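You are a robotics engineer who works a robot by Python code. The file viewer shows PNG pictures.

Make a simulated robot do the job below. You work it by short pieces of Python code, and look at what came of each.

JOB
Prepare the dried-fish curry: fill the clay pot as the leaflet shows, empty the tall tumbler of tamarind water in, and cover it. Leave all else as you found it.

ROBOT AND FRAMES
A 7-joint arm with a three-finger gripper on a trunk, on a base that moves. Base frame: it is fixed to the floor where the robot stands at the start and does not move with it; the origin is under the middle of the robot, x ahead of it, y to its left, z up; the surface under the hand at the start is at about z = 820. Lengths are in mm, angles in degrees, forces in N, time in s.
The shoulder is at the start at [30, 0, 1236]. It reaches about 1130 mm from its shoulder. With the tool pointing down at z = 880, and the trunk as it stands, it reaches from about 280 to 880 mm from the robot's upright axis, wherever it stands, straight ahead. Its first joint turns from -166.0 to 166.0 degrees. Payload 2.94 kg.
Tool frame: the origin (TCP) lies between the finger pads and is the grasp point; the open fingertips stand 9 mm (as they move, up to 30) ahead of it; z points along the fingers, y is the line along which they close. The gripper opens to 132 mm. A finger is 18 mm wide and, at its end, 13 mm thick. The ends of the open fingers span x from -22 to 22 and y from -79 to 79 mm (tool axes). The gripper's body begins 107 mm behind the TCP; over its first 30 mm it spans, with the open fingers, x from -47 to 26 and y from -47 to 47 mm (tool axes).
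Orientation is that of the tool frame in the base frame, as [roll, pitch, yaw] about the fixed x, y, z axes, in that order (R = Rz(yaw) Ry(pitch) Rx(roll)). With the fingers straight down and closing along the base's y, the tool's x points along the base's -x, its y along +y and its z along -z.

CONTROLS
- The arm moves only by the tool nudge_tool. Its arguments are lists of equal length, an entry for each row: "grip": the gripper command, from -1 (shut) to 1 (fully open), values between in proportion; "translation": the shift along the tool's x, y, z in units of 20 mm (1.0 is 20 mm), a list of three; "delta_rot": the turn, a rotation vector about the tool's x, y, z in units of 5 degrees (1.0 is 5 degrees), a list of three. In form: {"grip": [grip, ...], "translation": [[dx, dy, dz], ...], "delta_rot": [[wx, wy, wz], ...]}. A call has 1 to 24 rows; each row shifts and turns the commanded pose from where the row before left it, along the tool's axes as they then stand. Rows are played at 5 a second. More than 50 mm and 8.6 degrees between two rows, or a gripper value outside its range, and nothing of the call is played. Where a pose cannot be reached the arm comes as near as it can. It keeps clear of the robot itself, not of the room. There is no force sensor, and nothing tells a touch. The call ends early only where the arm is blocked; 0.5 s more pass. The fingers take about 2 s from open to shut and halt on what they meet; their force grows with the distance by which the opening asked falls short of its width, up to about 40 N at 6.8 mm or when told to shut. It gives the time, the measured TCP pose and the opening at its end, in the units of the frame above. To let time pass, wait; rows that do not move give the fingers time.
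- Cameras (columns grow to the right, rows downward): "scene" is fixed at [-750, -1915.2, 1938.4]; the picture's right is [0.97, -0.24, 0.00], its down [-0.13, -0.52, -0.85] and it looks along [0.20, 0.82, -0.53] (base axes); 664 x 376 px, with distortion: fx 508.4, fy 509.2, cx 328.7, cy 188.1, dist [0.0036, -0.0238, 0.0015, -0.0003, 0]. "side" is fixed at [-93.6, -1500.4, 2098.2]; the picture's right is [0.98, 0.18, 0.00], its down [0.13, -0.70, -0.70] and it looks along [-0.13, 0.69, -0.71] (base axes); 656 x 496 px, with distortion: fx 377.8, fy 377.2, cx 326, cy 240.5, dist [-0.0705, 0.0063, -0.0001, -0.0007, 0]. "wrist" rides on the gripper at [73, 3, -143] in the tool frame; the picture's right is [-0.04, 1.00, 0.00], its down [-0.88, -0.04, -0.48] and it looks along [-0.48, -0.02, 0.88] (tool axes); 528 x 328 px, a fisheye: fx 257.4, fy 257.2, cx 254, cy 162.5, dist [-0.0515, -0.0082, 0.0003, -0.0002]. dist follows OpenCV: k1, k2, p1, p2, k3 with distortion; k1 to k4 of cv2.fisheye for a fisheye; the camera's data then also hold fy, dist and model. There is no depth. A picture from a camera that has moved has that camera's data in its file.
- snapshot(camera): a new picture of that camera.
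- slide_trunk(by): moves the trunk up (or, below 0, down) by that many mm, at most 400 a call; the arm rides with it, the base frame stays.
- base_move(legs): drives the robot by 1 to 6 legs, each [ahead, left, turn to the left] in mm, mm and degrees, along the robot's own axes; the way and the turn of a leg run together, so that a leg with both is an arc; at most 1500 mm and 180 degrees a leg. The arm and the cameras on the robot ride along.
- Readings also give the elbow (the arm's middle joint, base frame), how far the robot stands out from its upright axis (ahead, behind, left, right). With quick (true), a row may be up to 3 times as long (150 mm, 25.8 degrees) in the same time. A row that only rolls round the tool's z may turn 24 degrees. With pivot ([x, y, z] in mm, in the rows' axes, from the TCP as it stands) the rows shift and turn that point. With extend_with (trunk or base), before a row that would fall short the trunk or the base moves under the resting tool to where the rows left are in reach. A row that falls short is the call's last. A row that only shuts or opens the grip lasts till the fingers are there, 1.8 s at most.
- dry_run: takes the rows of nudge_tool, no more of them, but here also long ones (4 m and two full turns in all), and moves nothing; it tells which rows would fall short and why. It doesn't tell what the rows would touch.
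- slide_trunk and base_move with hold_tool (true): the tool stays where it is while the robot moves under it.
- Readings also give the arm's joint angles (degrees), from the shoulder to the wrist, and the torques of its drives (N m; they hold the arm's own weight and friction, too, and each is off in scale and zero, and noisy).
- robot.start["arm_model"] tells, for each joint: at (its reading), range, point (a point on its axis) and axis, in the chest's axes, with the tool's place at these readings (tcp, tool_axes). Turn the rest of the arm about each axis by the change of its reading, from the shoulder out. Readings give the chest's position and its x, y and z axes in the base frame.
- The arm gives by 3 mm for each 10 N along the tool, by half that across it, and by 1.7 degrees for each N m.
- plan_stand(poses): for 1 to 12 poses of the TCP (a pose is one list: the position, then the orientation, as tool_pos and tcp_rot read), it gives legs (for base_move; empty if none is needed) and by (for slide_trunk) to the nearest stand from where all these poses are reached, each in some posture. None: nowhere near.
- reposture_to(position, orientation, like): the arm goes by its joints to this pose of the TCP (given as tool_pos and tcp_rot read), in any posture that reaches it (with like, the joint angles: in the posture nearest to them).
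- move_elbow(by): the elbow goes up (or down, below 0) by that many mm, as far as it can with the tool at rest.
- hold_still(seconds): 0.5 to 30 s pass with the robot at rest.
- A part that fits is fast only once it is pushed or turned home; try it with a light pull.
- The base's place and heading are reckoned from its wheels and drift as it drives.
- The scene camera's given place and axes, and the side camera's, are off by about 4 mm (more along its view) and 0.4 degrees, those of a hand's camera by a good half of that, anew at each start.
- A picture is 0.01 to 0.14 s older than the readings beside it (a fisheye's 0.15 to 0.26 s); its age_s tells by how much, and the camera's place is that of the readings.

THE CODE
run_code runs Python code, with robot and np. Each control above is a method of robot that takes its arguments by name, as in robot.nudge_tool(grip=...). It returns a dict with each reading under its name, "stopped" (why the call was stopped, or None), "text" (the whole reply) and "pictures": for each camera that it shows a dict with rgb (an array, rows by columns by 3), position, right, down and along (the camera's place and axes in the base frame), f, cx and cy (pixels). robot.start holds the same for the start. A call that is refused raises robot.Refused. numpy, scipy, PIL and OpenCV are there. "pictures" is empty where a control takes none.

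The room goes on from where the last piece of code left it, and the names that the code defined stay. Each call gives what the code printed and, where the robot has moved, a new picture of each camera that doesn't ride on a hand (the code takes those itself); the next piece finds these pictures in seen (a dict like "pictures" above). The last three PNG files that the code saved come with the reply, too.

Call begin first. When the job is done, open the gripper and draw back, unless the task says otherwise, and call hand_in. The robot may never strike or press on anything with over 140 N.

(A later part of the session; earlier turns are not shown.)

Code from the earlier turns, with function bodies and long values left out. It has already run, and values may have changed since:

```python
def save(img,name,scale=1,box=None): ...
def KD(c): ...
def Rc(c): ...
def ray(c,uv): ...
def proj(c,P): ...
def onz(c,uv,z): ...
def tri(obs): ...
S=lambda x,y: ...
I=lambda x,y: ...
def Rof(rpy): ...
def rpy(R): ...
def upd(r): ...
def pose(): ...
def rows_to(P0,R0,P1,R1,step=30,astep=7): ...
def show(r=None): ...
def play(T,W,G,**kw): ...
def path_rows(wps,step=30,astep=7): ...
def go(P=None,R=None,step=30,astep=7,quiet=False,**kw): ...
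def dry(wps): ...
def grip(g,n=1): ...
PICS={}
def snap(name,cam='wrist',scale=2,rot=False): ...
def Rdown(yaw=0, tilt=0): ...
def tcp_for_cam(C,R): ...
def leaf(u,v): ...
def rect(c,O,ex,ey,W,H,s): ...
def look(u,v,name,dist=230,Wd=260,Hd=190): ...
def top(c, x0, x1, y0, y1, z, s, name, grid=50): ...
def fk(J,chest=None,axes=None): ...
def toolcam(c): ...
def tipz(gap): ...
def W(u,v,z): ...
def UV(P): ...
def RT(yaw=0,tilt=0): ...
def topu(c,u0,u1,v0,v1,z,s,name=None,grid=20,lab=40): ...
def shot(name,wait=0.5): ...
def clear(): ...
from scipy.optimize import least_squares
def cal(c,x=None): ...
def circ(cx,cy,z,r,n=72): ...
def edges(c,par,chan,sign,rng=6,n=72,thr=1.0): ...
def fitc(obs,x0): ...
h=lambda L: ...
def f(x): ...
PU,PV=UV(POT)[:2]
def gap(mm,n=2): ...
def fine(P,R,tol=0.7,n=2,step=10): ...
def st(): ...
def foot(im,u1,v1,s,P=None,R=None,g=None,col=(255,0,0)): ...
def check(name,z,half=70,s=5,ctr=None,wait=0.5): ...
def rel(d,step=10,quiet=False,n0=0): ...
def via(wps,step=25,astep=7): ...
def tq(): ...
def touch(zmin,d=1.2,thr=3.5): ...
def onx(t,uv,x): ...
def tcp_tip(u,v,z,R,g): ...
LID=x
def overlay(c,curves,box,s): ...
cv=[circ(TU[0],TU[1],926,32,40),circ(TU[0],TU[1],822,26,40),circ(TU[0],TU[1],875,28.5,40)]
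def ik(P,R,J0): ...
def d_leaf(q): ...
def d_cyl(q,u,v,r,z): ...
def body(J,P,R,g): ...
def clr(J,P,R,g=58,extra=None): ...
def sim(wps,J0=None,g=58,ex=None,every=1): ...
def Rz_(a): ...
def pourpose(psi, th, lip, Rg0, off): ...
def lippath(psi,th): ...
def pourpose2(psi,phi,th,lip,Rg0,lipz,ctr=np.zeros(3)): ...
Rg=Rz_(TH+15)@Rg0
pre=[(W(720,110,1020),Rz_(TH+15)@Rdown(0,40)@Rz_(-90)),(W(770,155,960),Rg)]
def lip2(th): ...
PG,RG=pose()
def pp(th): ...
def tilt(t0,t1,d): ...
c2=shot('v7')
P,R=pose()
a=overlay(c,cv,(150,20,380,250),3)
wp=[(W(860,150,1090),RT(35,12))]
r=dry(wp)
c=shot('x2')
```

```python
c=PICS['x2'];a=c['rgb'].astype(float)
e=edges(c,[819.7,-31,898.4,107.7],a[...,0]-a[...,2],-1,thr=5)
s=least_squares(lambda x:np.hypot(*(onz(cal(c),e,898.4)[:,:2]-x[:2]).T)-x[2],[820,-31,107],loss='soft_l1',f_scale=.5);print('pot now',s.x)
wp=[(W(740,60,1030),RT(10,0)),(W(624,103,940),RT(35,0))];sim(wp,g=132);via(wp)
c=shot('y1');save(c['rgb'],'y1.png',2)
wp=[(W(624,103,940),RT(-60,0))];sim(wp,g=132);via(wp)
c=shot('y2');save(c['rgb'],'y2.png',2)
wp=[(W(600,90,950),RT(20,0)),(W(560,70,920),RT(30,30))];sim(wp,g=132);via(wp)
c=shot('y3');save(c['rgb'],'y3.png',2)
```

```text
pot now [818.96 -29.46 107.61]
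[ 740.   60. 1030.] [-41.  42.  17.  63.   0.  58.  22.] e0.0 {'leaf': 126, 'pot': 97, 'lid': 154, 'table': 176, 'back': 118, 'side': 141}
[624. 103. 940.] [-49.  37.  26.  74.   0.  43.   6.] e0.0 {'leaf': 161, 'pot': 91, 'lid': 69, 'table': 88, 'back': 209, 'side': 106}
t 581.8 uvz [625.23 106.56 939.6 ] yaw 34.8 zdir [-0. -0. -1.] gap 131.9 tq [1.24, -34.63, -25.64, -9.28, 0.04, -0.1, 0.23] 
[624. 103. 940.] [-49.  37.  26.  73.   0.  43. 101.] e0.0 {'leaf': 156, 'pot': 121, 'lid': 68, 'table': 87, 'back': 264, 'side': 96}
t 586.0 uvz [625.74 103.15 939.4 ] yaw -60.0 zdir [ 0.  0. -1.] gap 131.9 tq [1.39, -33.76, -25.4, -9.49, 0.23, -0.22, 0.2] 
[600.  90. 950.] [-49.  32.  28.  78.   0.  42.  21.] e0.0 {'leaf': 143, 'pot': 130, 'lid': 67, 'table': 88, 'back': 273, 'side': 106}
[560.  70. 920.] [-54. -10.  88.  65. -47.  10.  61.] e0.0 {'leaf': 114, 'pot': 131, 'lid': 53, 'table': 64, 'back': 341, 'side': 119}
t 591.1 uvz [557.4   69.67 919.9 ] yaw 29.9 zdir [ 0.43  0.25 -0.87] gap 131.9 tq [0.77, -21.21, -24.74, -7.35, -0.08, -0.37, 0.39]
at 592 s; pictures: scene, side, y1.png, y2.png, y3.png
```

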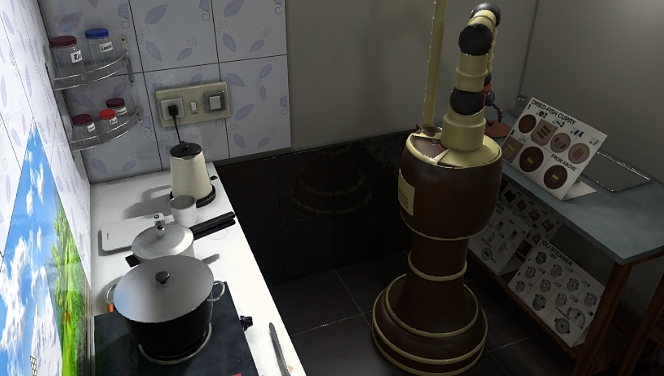

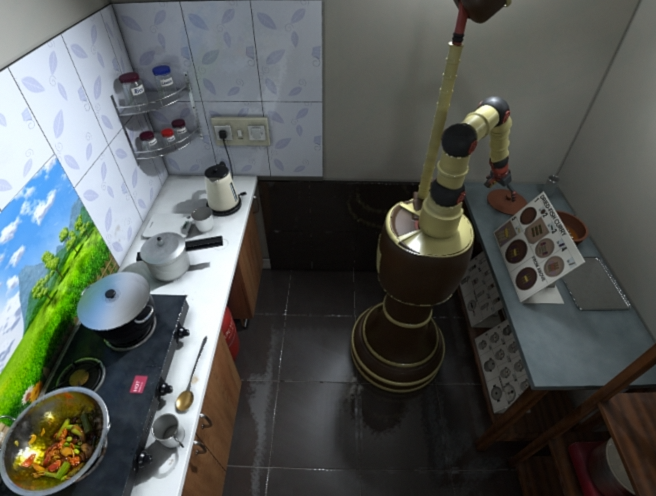

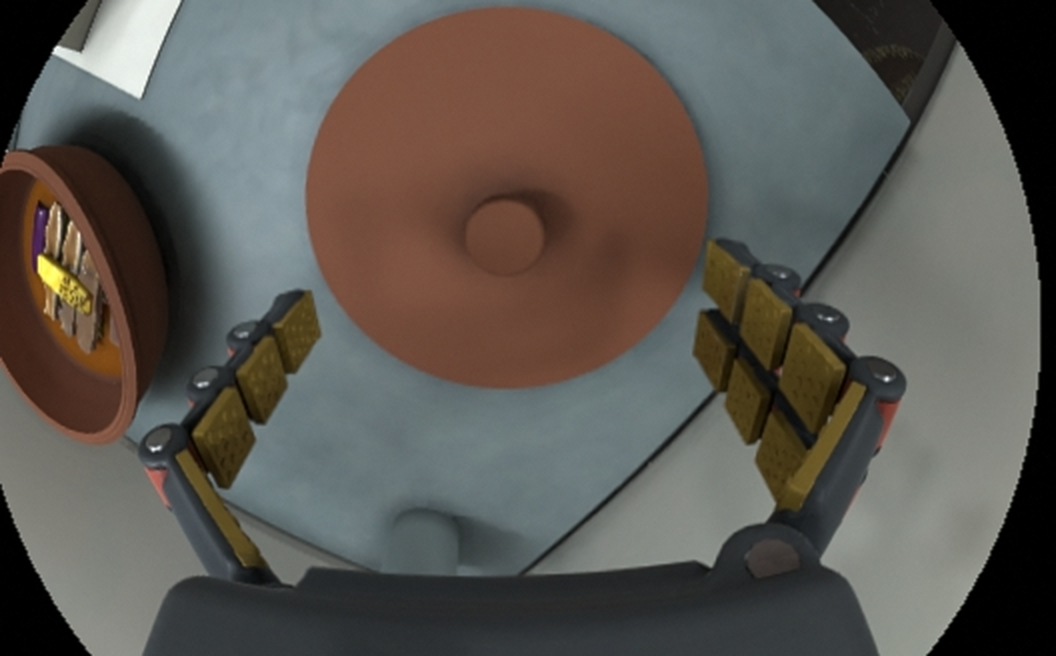

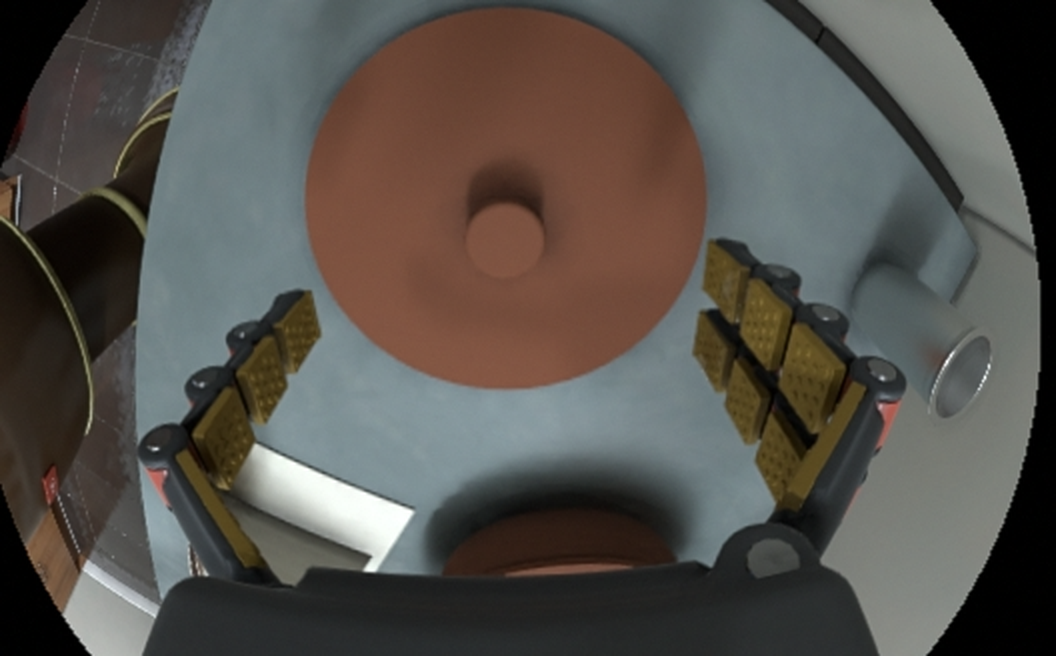

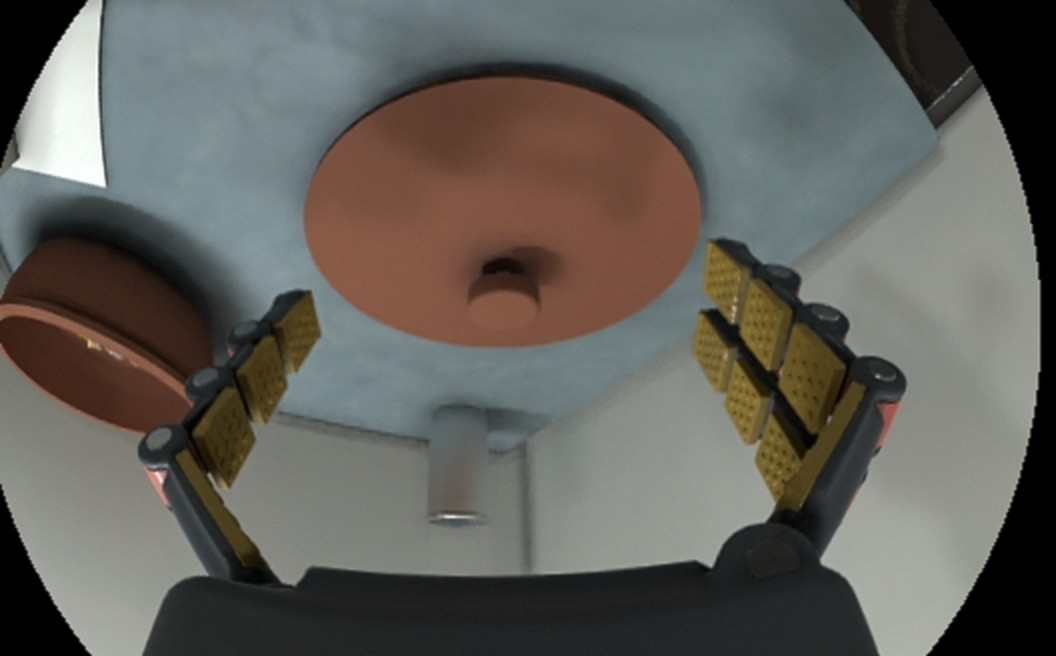

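```python
lo=[]
for n in ['y1','y2','y3','u3']:
    c=PICS[n];a=c['rgb'].astype(float);lo.append((c,edges(c,LID,a[...,0]-a[...,2],-1,thr=5)))
LID,e=fitc(lo,LID);print(LID,UV(LID[:3]),e)
ko=[(PICS['y1'],h([(466,237),(544,237),(505,199),(505,275)])),(PICS['y2'],h([(467,240),(545,240),(506,202),(506,278)])),(PICS['y3'],h([(470,308),(539,308),(505,287),(504,333)])),(PICS['u3'],h([(461,191),(524,191),(492,161),(492,222)]))]
KN,e=fitc(ko,[602,192,865,18]);print(KN,UV(KN[:3]),e)
kc=[circ(*KN,30),circ(KN[0],KN[1],KN[2]-12,KN[3],30),circ(KN[0],KN[1],840,10,20)]
save(np.hstack([overlay(PICS['y3'],[],(215,110,290,180),9),overlay(PICS['y3'],kc,(215,110,290,180),9)]),'z.png')
```

```text
[602.48 191.57 830.3  106.95] [623.82 102.59 830.3 ] 0.5545867115406153
[602.44 191.88 871.    17.18] [623.83 102.9  871.  ] 0.41547419141323516
at 592 s; pictures: z.png
```

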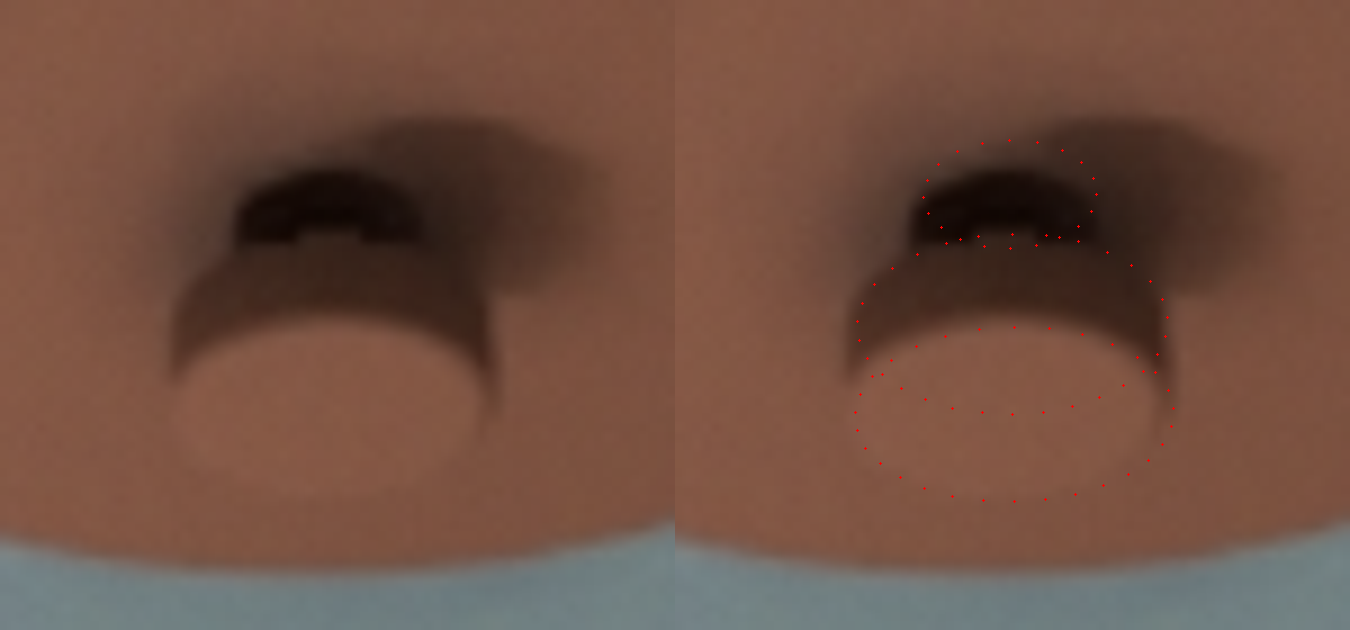

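```python
Rl=RT(10,0)
via([(W(600,90,960),RT(20,0)),(W(623.8,102.8,940),Rl)])
gap(56,2)
go(W(623.8,102.8,905),Rl,step=10,quiet=True);fine(W(623.8,102.8,900),Rl)
go(W(623.8,102.8,881),Rl,step=5,quiet=True);fine(W(623.8,102.8,881),Rl)
check('k1',871,half=60,s=6);
```

```text
t 594.3 uvz [627.09 102.65 938.9 ] yaw 10.2 zdir [ 0.    0.01 -1.  ] gap 131.9 tq [0.97, -34.99, -25.44, -9.05, 0.09, -0.09, 0.28] 
t 596.5 pos [605.6, 191.8, 939.1] rot [179.9, -0.2, -161.4] gap 56.3 J [-49.0, 40.8, 16.9, 80.0, 0.2, 42.0, 30.3] stop None
t 599.0 uvz [623.72 102.44 901.5 ] yaw 10.3 zdir [-0.  0. -1.] gap 56.3 tq [1.52, -35.59, -24.68, -8.49, 0.17, -0.18, 0.26] 
t 600.9 uvz [623.68 102.85 880.7 ] yaw 10.0 zdir [-0. -0. -1.] gap 56.3 tq [1.32, -36.08, -24.01, -8.51, 0.13, -0.13, 0.18]
at 601 s; pictures: scene, side, k1.png
```

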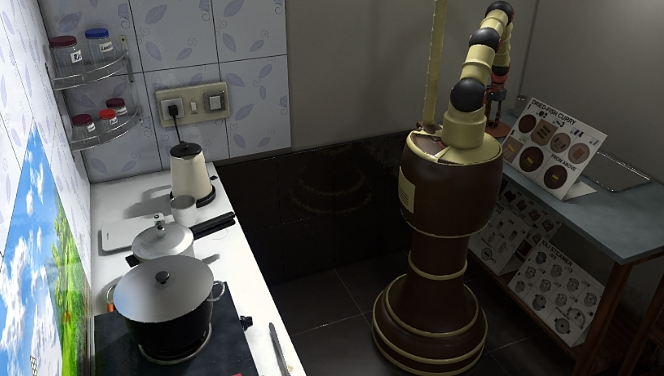

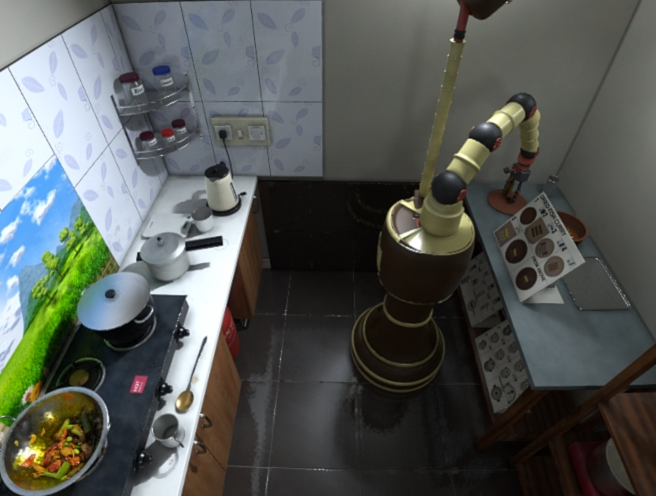

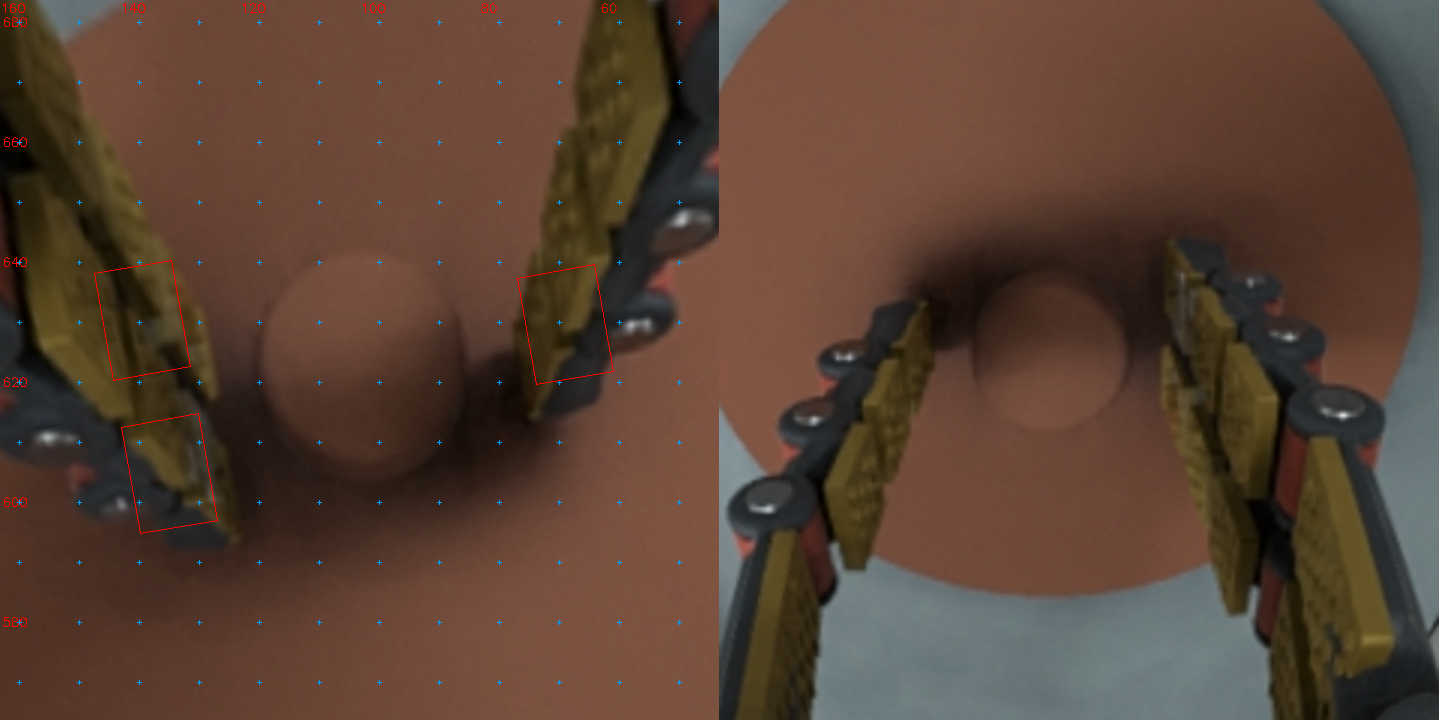

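```python
rel((0,0,-1),quiet=True)
gap(38,1);gap(24,3)
PL,RL=pose();st()
c0=shot('l0')
rel((0,0,12),step=3)
c1=shot('l1')
upd(robot.hold_still(seconds=4));st()
c2=shot('l2')
def lidfit(c,z0):
    P,R=c['tool'];a=c['rgb'].astype(float);q=P+R@[0,0,z0]
    e=edges(c,[q[0],q[1],q[2],107],a[...,0]-a[...,2],-1,rng=8,thr=5,n=120)
    t=toolcam(cal(c));d=ray(t,e)
    def f(x):
        n=np.array([x[3],x[4],1.]);n/=np.linalg.norm(n);X=t['position']+d*(((x[:3]-t['position'])@n)/(d@n))[:,None]
        return np.linalg.norm(X-x[:3],axis=1)-106.95
    s=least_squares(f,[0,0,z0,0,0],loss='cauchy',f_scale=0.4);return s.x[:3],np.degrees(s.x[3:]),len(e),np.median(abs(s.fun))
for c in (c0,c1,c2): print(lidfit(c,PL[2]-830.3))
save(np.hstack([c0['rgb'],c2['rgb']]),'z.png',1.5)
```

```text
t 602.7 pos [602.3, 190.6, 879.6] rot [180.0, -0.2, -161.7] gap 38.3 J [-49.1, 45.3, 18.9, 78.2, 0.2, 37.4, 30.6] stop None
t 604.3 pos [602.8, 191.7, 879.2] rot [180.0, -0.2, -161.7] gap 34.8 J [-49.1, 45.4, 18.9, 78.0, 0.3, 37.6, 30.6] stop None
t 604.3 uvz [624.16 102.67 879.2 ] yaw 10.0 zdir [-0. -0. -1.] gap 34.8 tq [1.32, -34.62, -22.05, -6.78, 0.0, -0.1, 0.23] 
t 606.0 uvz [623.18 101.5  891.6 ] yaw 10.0 zdir [-0.01 -0.   -1.  ] gap 34.8 tq [1.79, -37.6, -26.91, -9.68, 0.13, -0.08, 0.19] 
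t 610.5 uvz [623.28 101.49 891.1 ] yaw 10.0 zdir [-0.01 -0.   -1.  ] gap 34.8 tq [1.53, -38.57, -27.38, -9.68, 0.05, -0.06, 0.23] 
(array([-0.8 , -0.86, 47.33]), array([ 0.19, -0.32]), 92, np.float64(0.07347160581386447))
(array([-0.77,  0.2 , 48.77]), array([ 0.17, -0.3 ]), 92, np.float64(0.062012782687205004))
(array([-0.82,  0.28, 48.85]), array([ 0.19, -0.27]), 92, np.float64(0.05372216904559224))
at 611 s; pictures: scene, side, z.png
```

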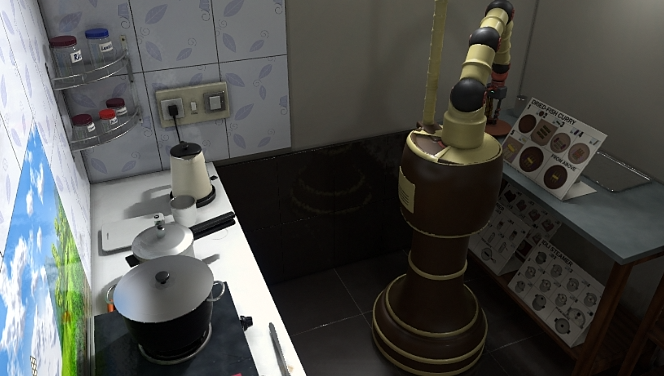

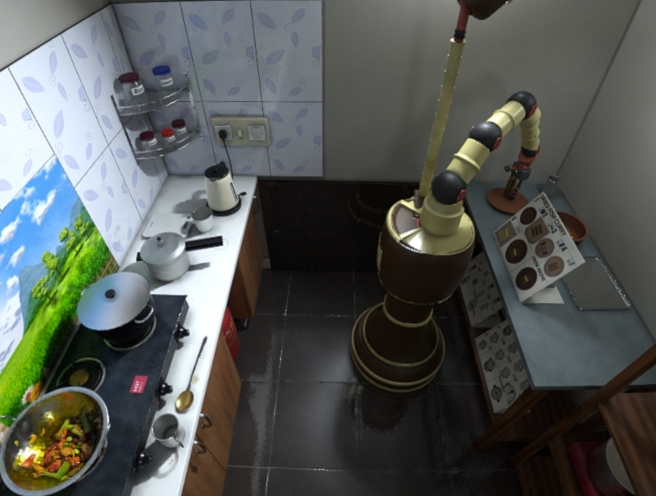

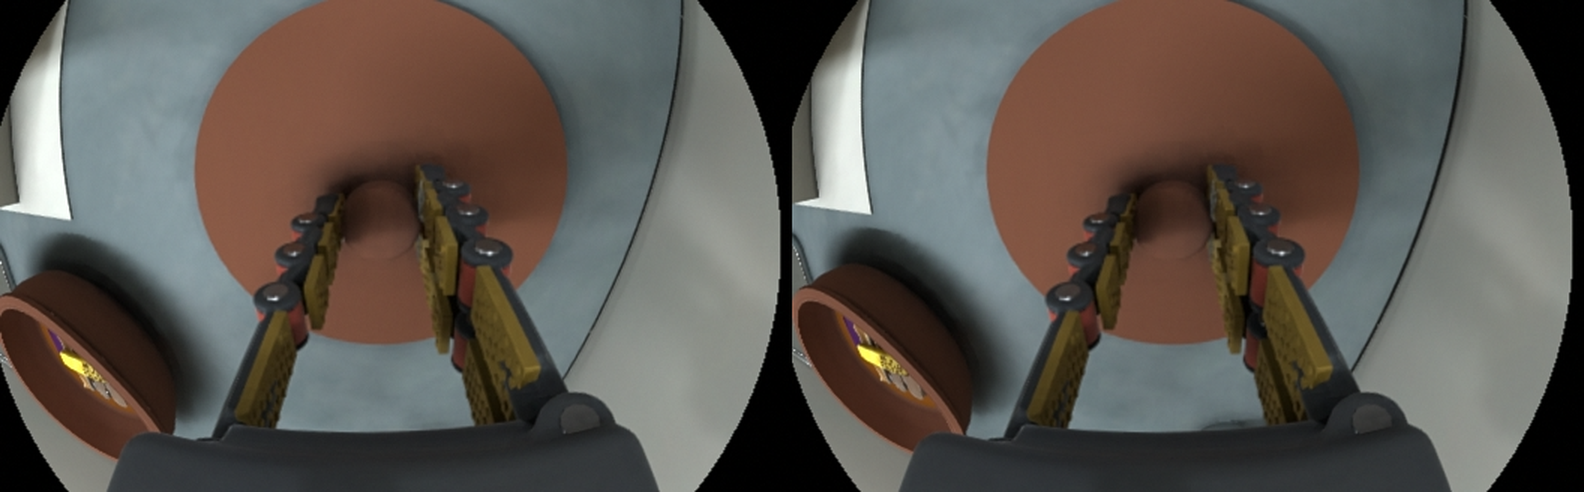

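```python
PC=np.array([819.5,-30.6,0]);Pt=PC-Rl@[-0.8,0.3,0]*[1,1,0]
via([(W(624,100,1000),Rl),(W(760,10,1000),Rl),(Pt+[0,0,1000],Rl)],step=12)
go(Pt+[0,0,975],Rl,step=6,quiet=True);fine(Pt+[0,0,970],Rl,n=3)
c=shot('l3');print(lidfit(c,48.8),pose()[0]-Pt)
save(overlay(c,[circ(PC[0],PC[1],898.4,107.7,90)],(80,0,430,260),3),'z.png')
```

```text
t 619.6 uvz [ 805.11 -149.79 1002.3 ] yaw 9.9 zdir [ 0. -0. -1.] gap 34.8 tq [1.0, -38.74, -28.76, -12.03, -0.07, -0.04, 0.27] 
t 622.1 uvz [ 805.59 -149.26  970.  ] yaw 10.0 zdir [ 0.  0. -1.] gap 34.8 tq [1.44, -39.56, -28.8, -11.41, 0.1, 0.04, 0.25] 
(array([-1.02,  0.4 , 48.18]), array([ 0.2 , -0.34]), 92, np.float64(0.07953701762501453)) [ -0.13  -0.26 969.9 ]
at 623 s; pictures: scene, side, z.png
```

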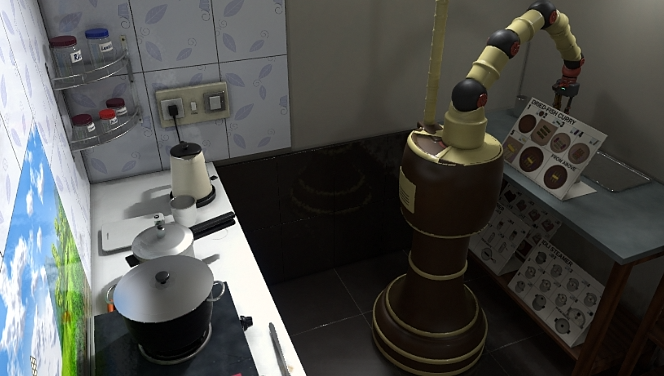

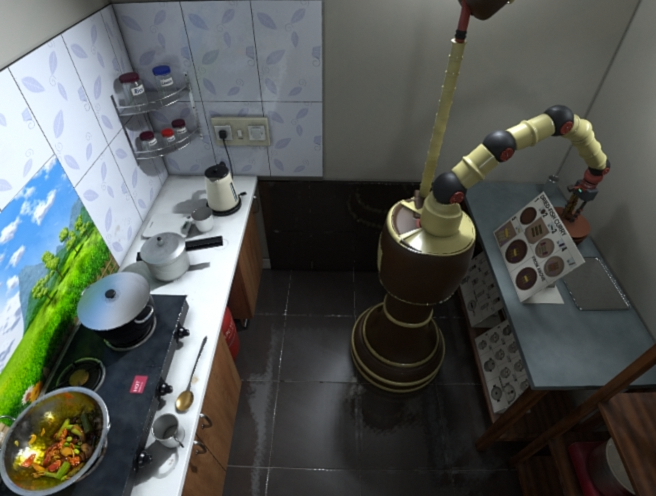

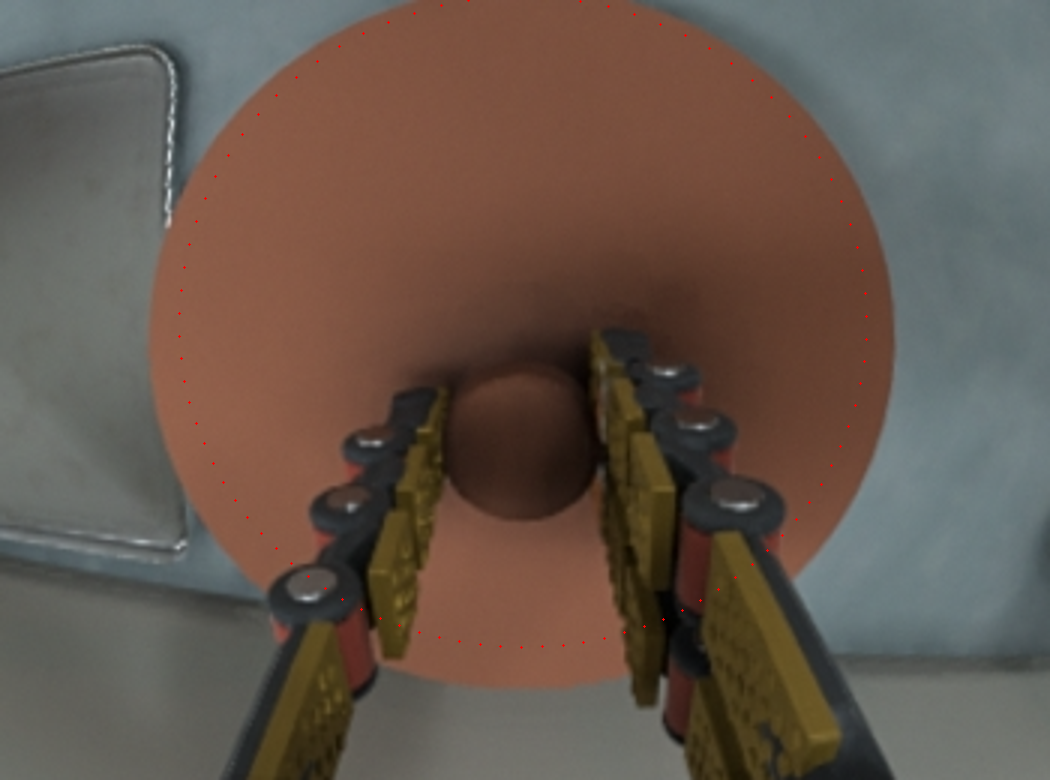

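```python
rel((0,0,-7),step=2.5)
touch(945,d=1.2,thr=5.0)
print(pose()[0]-Pt)
c=shot('l4');print(lidfit(c,48.8))
save(overlay(c,[circ(PC[0],PC[1],898.4,107.7,90)],(80,0,430,260),3),'z.png')
```

```text
t 623.5 uvz [ 804.67 -150.03  963.6 ] yaw 10.0 zdir [ 0.  0. -1.] gap 34.8 tq [0.89, -39.2, -28.81, -11.11, 0.06, -0.03, 0.17] 
  z 962.1 tq -70.0;  z 961.1 tq -69.1;  z 960.4 tq -69.9;  z 958.1 tq -69.7;  z 958.7 tq -69.4;  z 956.9 tq -68.7;  z 955.0 tq -70.1;  z 954.5 tq -69.1;  z 953.0 tq -69.0;  z 952.2 tq -68.8;  z 950.9 tq -67.5;  z 950.0 tq -63.5; touch
t 630.2 uvz [ 806.35 -149.57  950.  ] yaw 10.0 zdir [-0. -0. -1.] gap 34.8 tq [1.33, -36.86, -26.62, -10.65, 0.59, -0.28, 0.07] 
[  0.67  -0.46 950.  ]
(array([-1.54,  0.19, 47.  ]), array([ 0.26, -0.19]), 94, np.float64(0.07204508241249385))
at 631 s; pictures: scene, side, z.png
```

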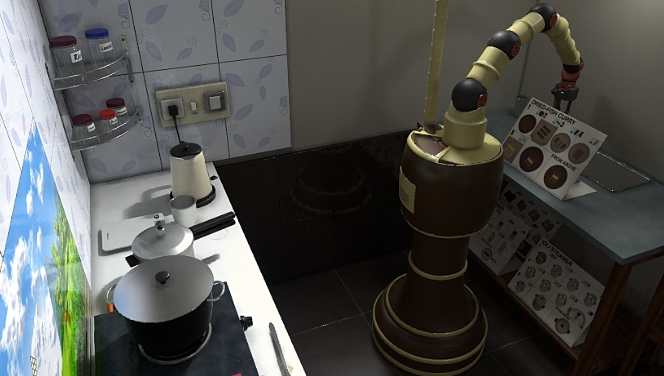

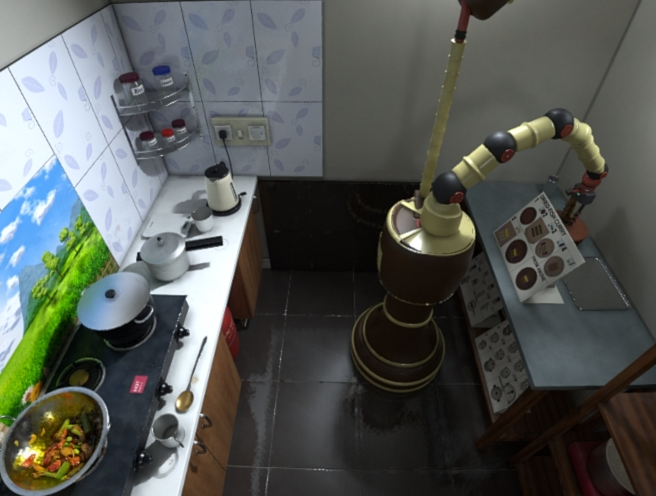

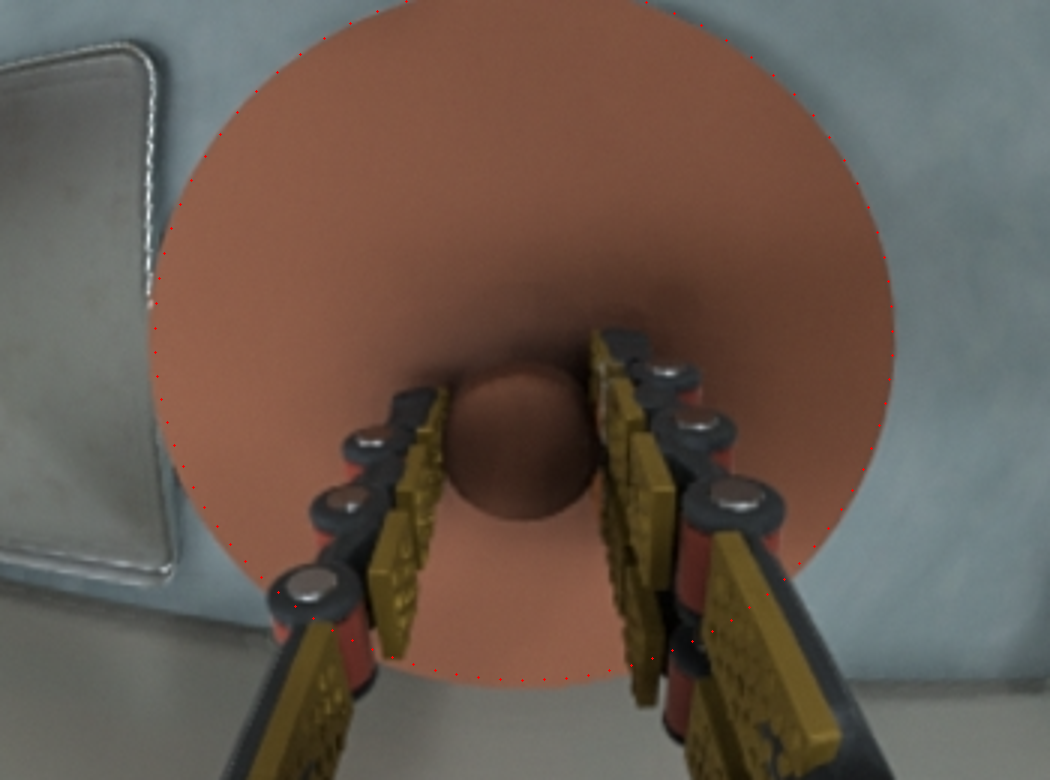

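```python
rel((0,0,-1.2));rel((0,0,-1.2))
rel((0,0,2.0))
gap(44,2);gap(70,2)
rel((0,0,50),step=8)
gap(132,1)
c=shot('m1');save(c['rgb'],'m1.png',2)
wp=[(W(760,0,1020),RT(0,5)),(W(730,40,935),RT(-60,45))];sim(wp,g=132);dry(wp)
```

```text
t 631.0 uvz [ 806.3  -149.26  950.  ] yaw 10.1 zdir [-0. -0. -1.] gap 34.8 tq [0.54, -36.93, -25.88, -9.87, 0.19, -0.12, 0.3] 
t 631.4 uvz [ 806.3  -149.26  950.  ] yaw 10.1 zdir [-0. -0. -1.] gap 34.8 tq [0.33, -34.24, -24.33, -9.56, 0.25, -0.39, 0.4] 
t 631.8 uvz [ 806.3  -149.26  950.  ] yaw 10.1 zdir [-0. -0. -1.] gap 34.8 tq [0.9, -37.14, -24.87, -9.49, 0.45, -0.49, 0.21] 
t 633.0 pos [819.3, -31.7, 949.2] rot [180.0, -0.2, -161.6] gap 43.5 J [-23.5, 44.8, 15.9, 71.5, 0.1, 47.6, 5.1] stop None
t 634.2 pos [819.3, -31.3, 949.2] rot [-180.0, -0.4, -161.6] gap 69.6 J [-23.5, 44.9, 15.8, 71.4, 0.0, 47.8, 5.2] stop None
t 636.0 uvz [ 805.69 -149.27  999.3 ] yaw 10.1 zdir [-0.01 -0.   -1.  ] gap 69.6 tq [1.96, -35.03, -26.02, -9.96, -0.07, -0.06, 0.35] 
t 637.4 pos [818.9, -31.6, 999.1] rot [179.7, -0.2, -161.6] gap 131.6 J [-23.4, 41.4, 14.6, 72.2, 0.4, 51.6, 4.8] stop None
[ 760.    0. 1020.] [-37.  39.  15.  73.  -3.  48.  31.] e0.0 {'leaf': 94, 'pot': 74, 'lid': 156, 'table': 153, 'back': 130, 'side': 202}
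[730.  40. 935.] [-55.  56.  20.  56. -46.  71. 131.] e0.0 {'leaf': 114, 'pot': 59, 'lid': 79, 'table': 79, 'back': 153, 'side': 30}
every row is in reach
at 638 s; pictures: scene, side, m1.png
```

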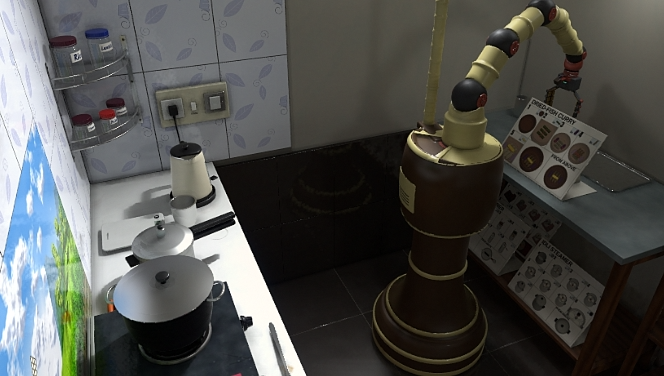

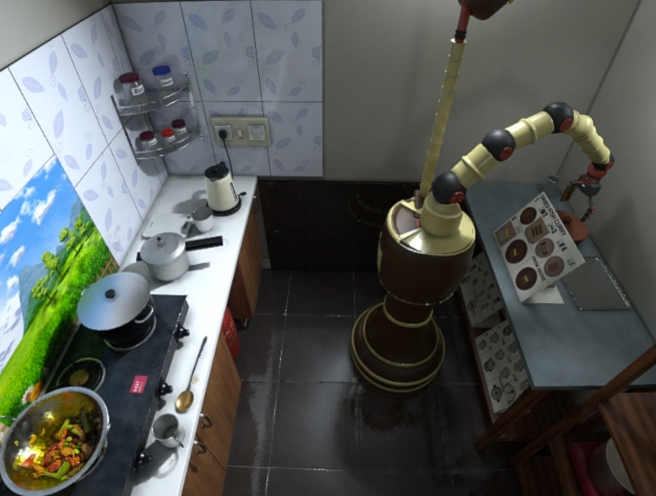

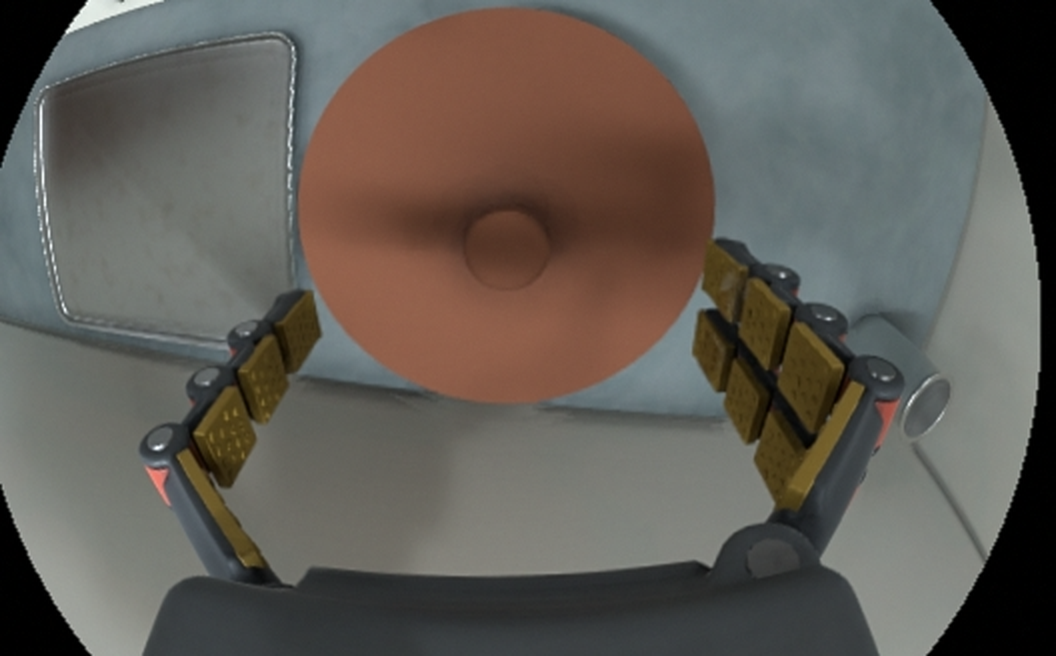

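```python
c=PICS['m1'];x,t_,n_,e_=lidfit(c,97);P,R=c['tool'];print('lid centre',P+R@x,'normal',R@np.r_[np.radians(t_),1]*57.3,e_)
wp=[(W(770,-20,1030),RT(0,5)),(W(700,20,935),RT(-48,42))];sim(wp,g=132);via(wp,step=18,astep=5)
c=shot('m2');save(c['rgb'],'m2.png',2)
u,v=proj(cal(c),PC+[0,0,895]).astype(int);save(c['rgb'],'m3.png',5,(max(0,u-110),max(0,v-70),u+110,v+60))
```

```text
lid centre [819.58 -30.94 902.63] normal [ -0.22  -0.52 -57.3 ] 0.09692610945538149
[ 770.  -20. 1030.] [-35.  39.  15.  73.  -3.  49.  28.] e0.0 {'leaf': 97, 'pot': 78, 'lid': 166, 'table': 157, 'back': 126, 'side': 222}
[700.  20. 935.] [-55.  42.  30.  68. -52.  57. 131.] e0.0 {'leaf': 96, 'pot': 55, 'lid': 74, 'table': 79, 'back': 175, 'side': 81}
t 642.4 uvz [700.28  20.42 933.4 ] yaw -48.3 zdir [ 0.45 -0.5  -0.74] gap 131.6 tq [2.14, -35.46, -25.32, -8.4, -0.92, 0.79, 0.29]
at 643 s; pictures: scene, side, m2.png, m3.png
```

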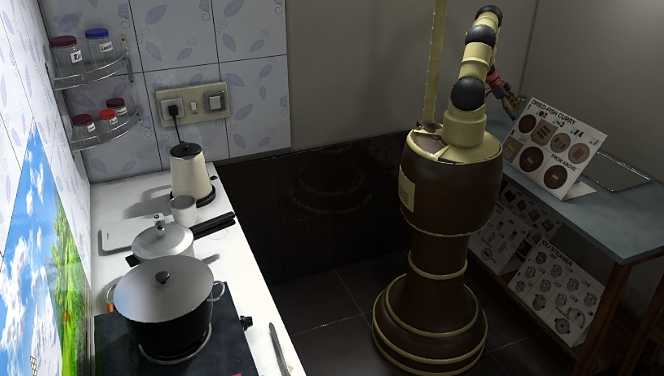

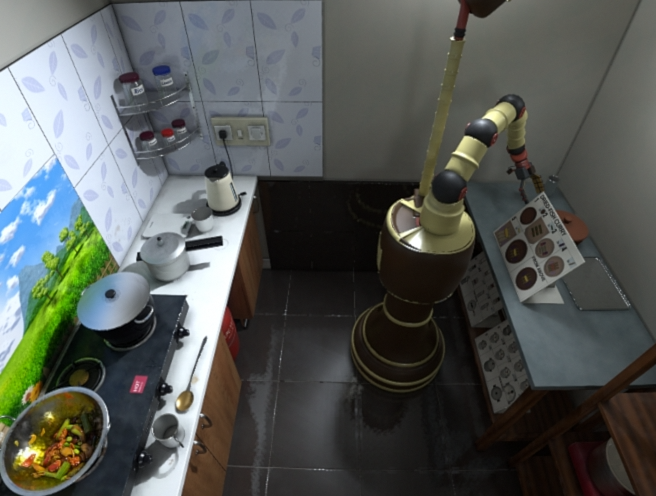

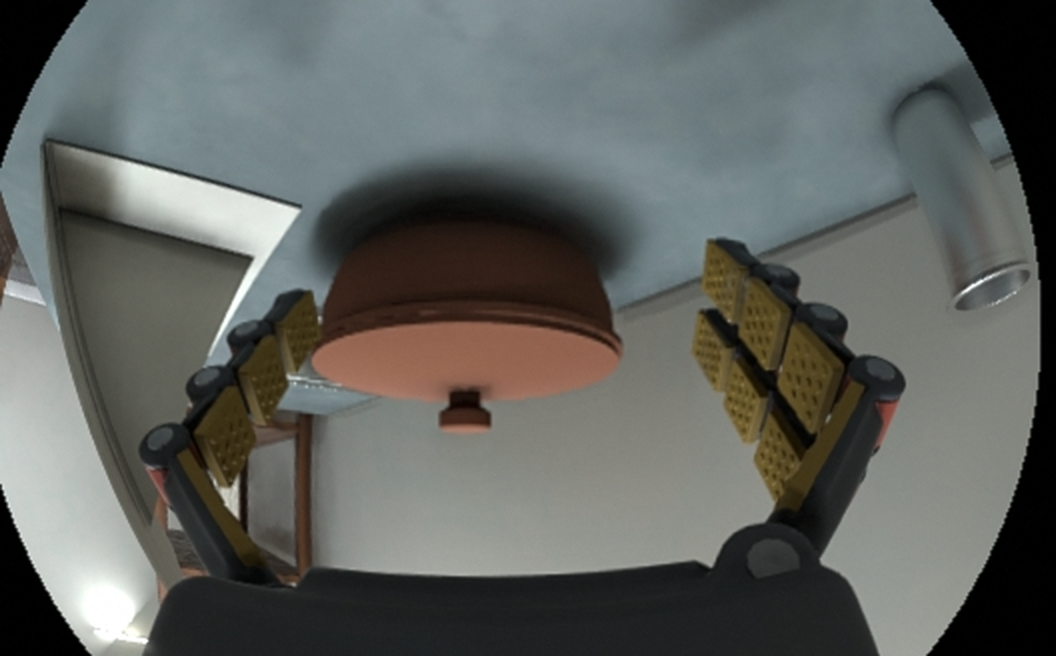

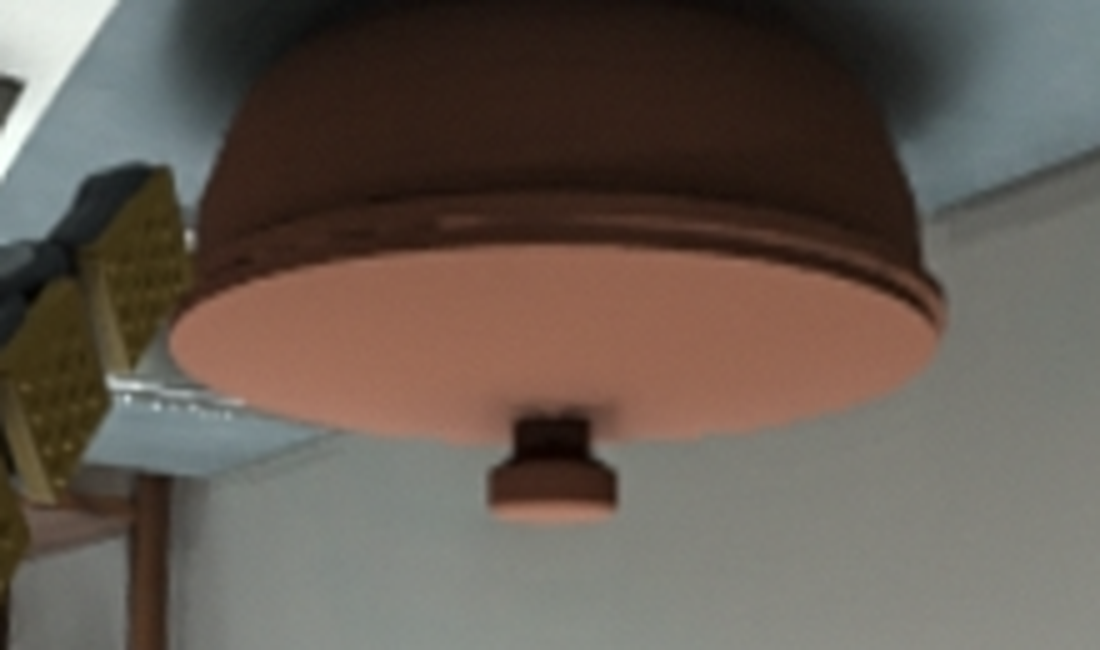

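```python
wp=[(W(680,50,1060),RT(0,10)),(W(560,0,1220),RT(0,5))];sim(wp,g=132);r=dry(wp)
via(wp,step=22,astep=6)
c=shot('end',1.5);save(c['rgb'],'end.png',2,);show()
```

```text
[ 680.   50. 1060.] [-45.  28.  19.  83.  -9.  42.  42.] e0.0 {'leaf': 103, 'pot': 77, 'lid': 89, 'table': 100, 'back': 200, 'side': 103}
[ 560.    0. 1220.] [-46.   7.  15.  97.  -3.  57.  40.] e0.0 {'leaf': 81, 'pot': 186, 'lid': 205, 'table': 246, 'back': 290, 'side': 165}
every row is in reach
t 647.3 uvz [ 559.69   -0.5  1219.9 ] yaw 0.0 zdir [ 0.09 -0.   -1.  ] gap 131.6 tq [2.02, -22.15, -22.35, -12.24, 0.15, -0.35, 0.26] 
t 648.8 pos [553.5, 81.4, 1221.1] rot [-179.8, 4.9, -171.7] gap 131.6 J [-47.1, 7.2, 14.9, 96.4, -3.8, 57.7, 40.8] stop None
at 649 s; pictures: scene, side, end.png
```

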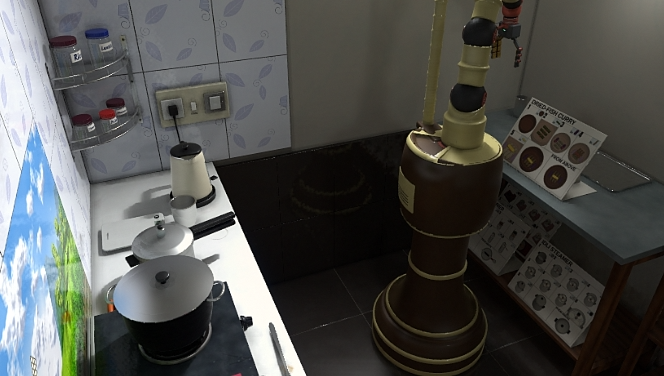

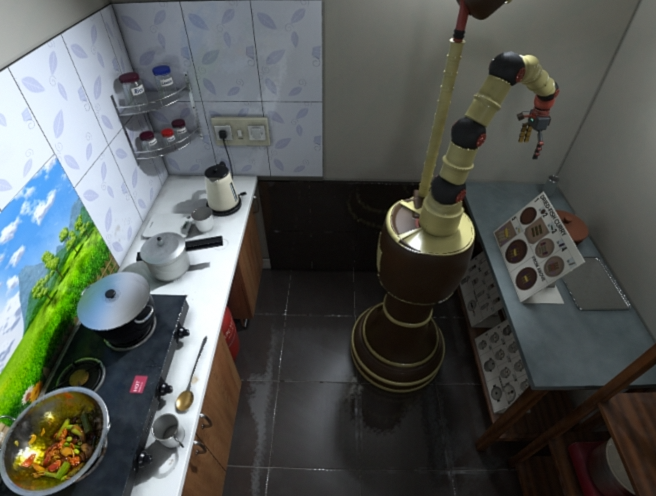

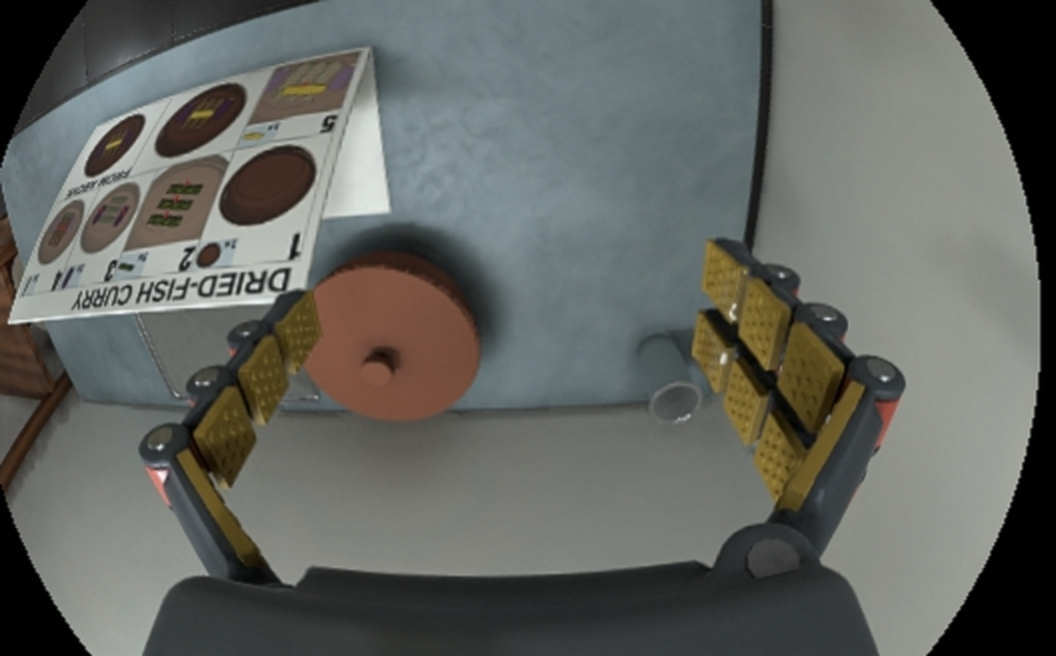

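Request:
hand_in()

```text
Handed in.
```

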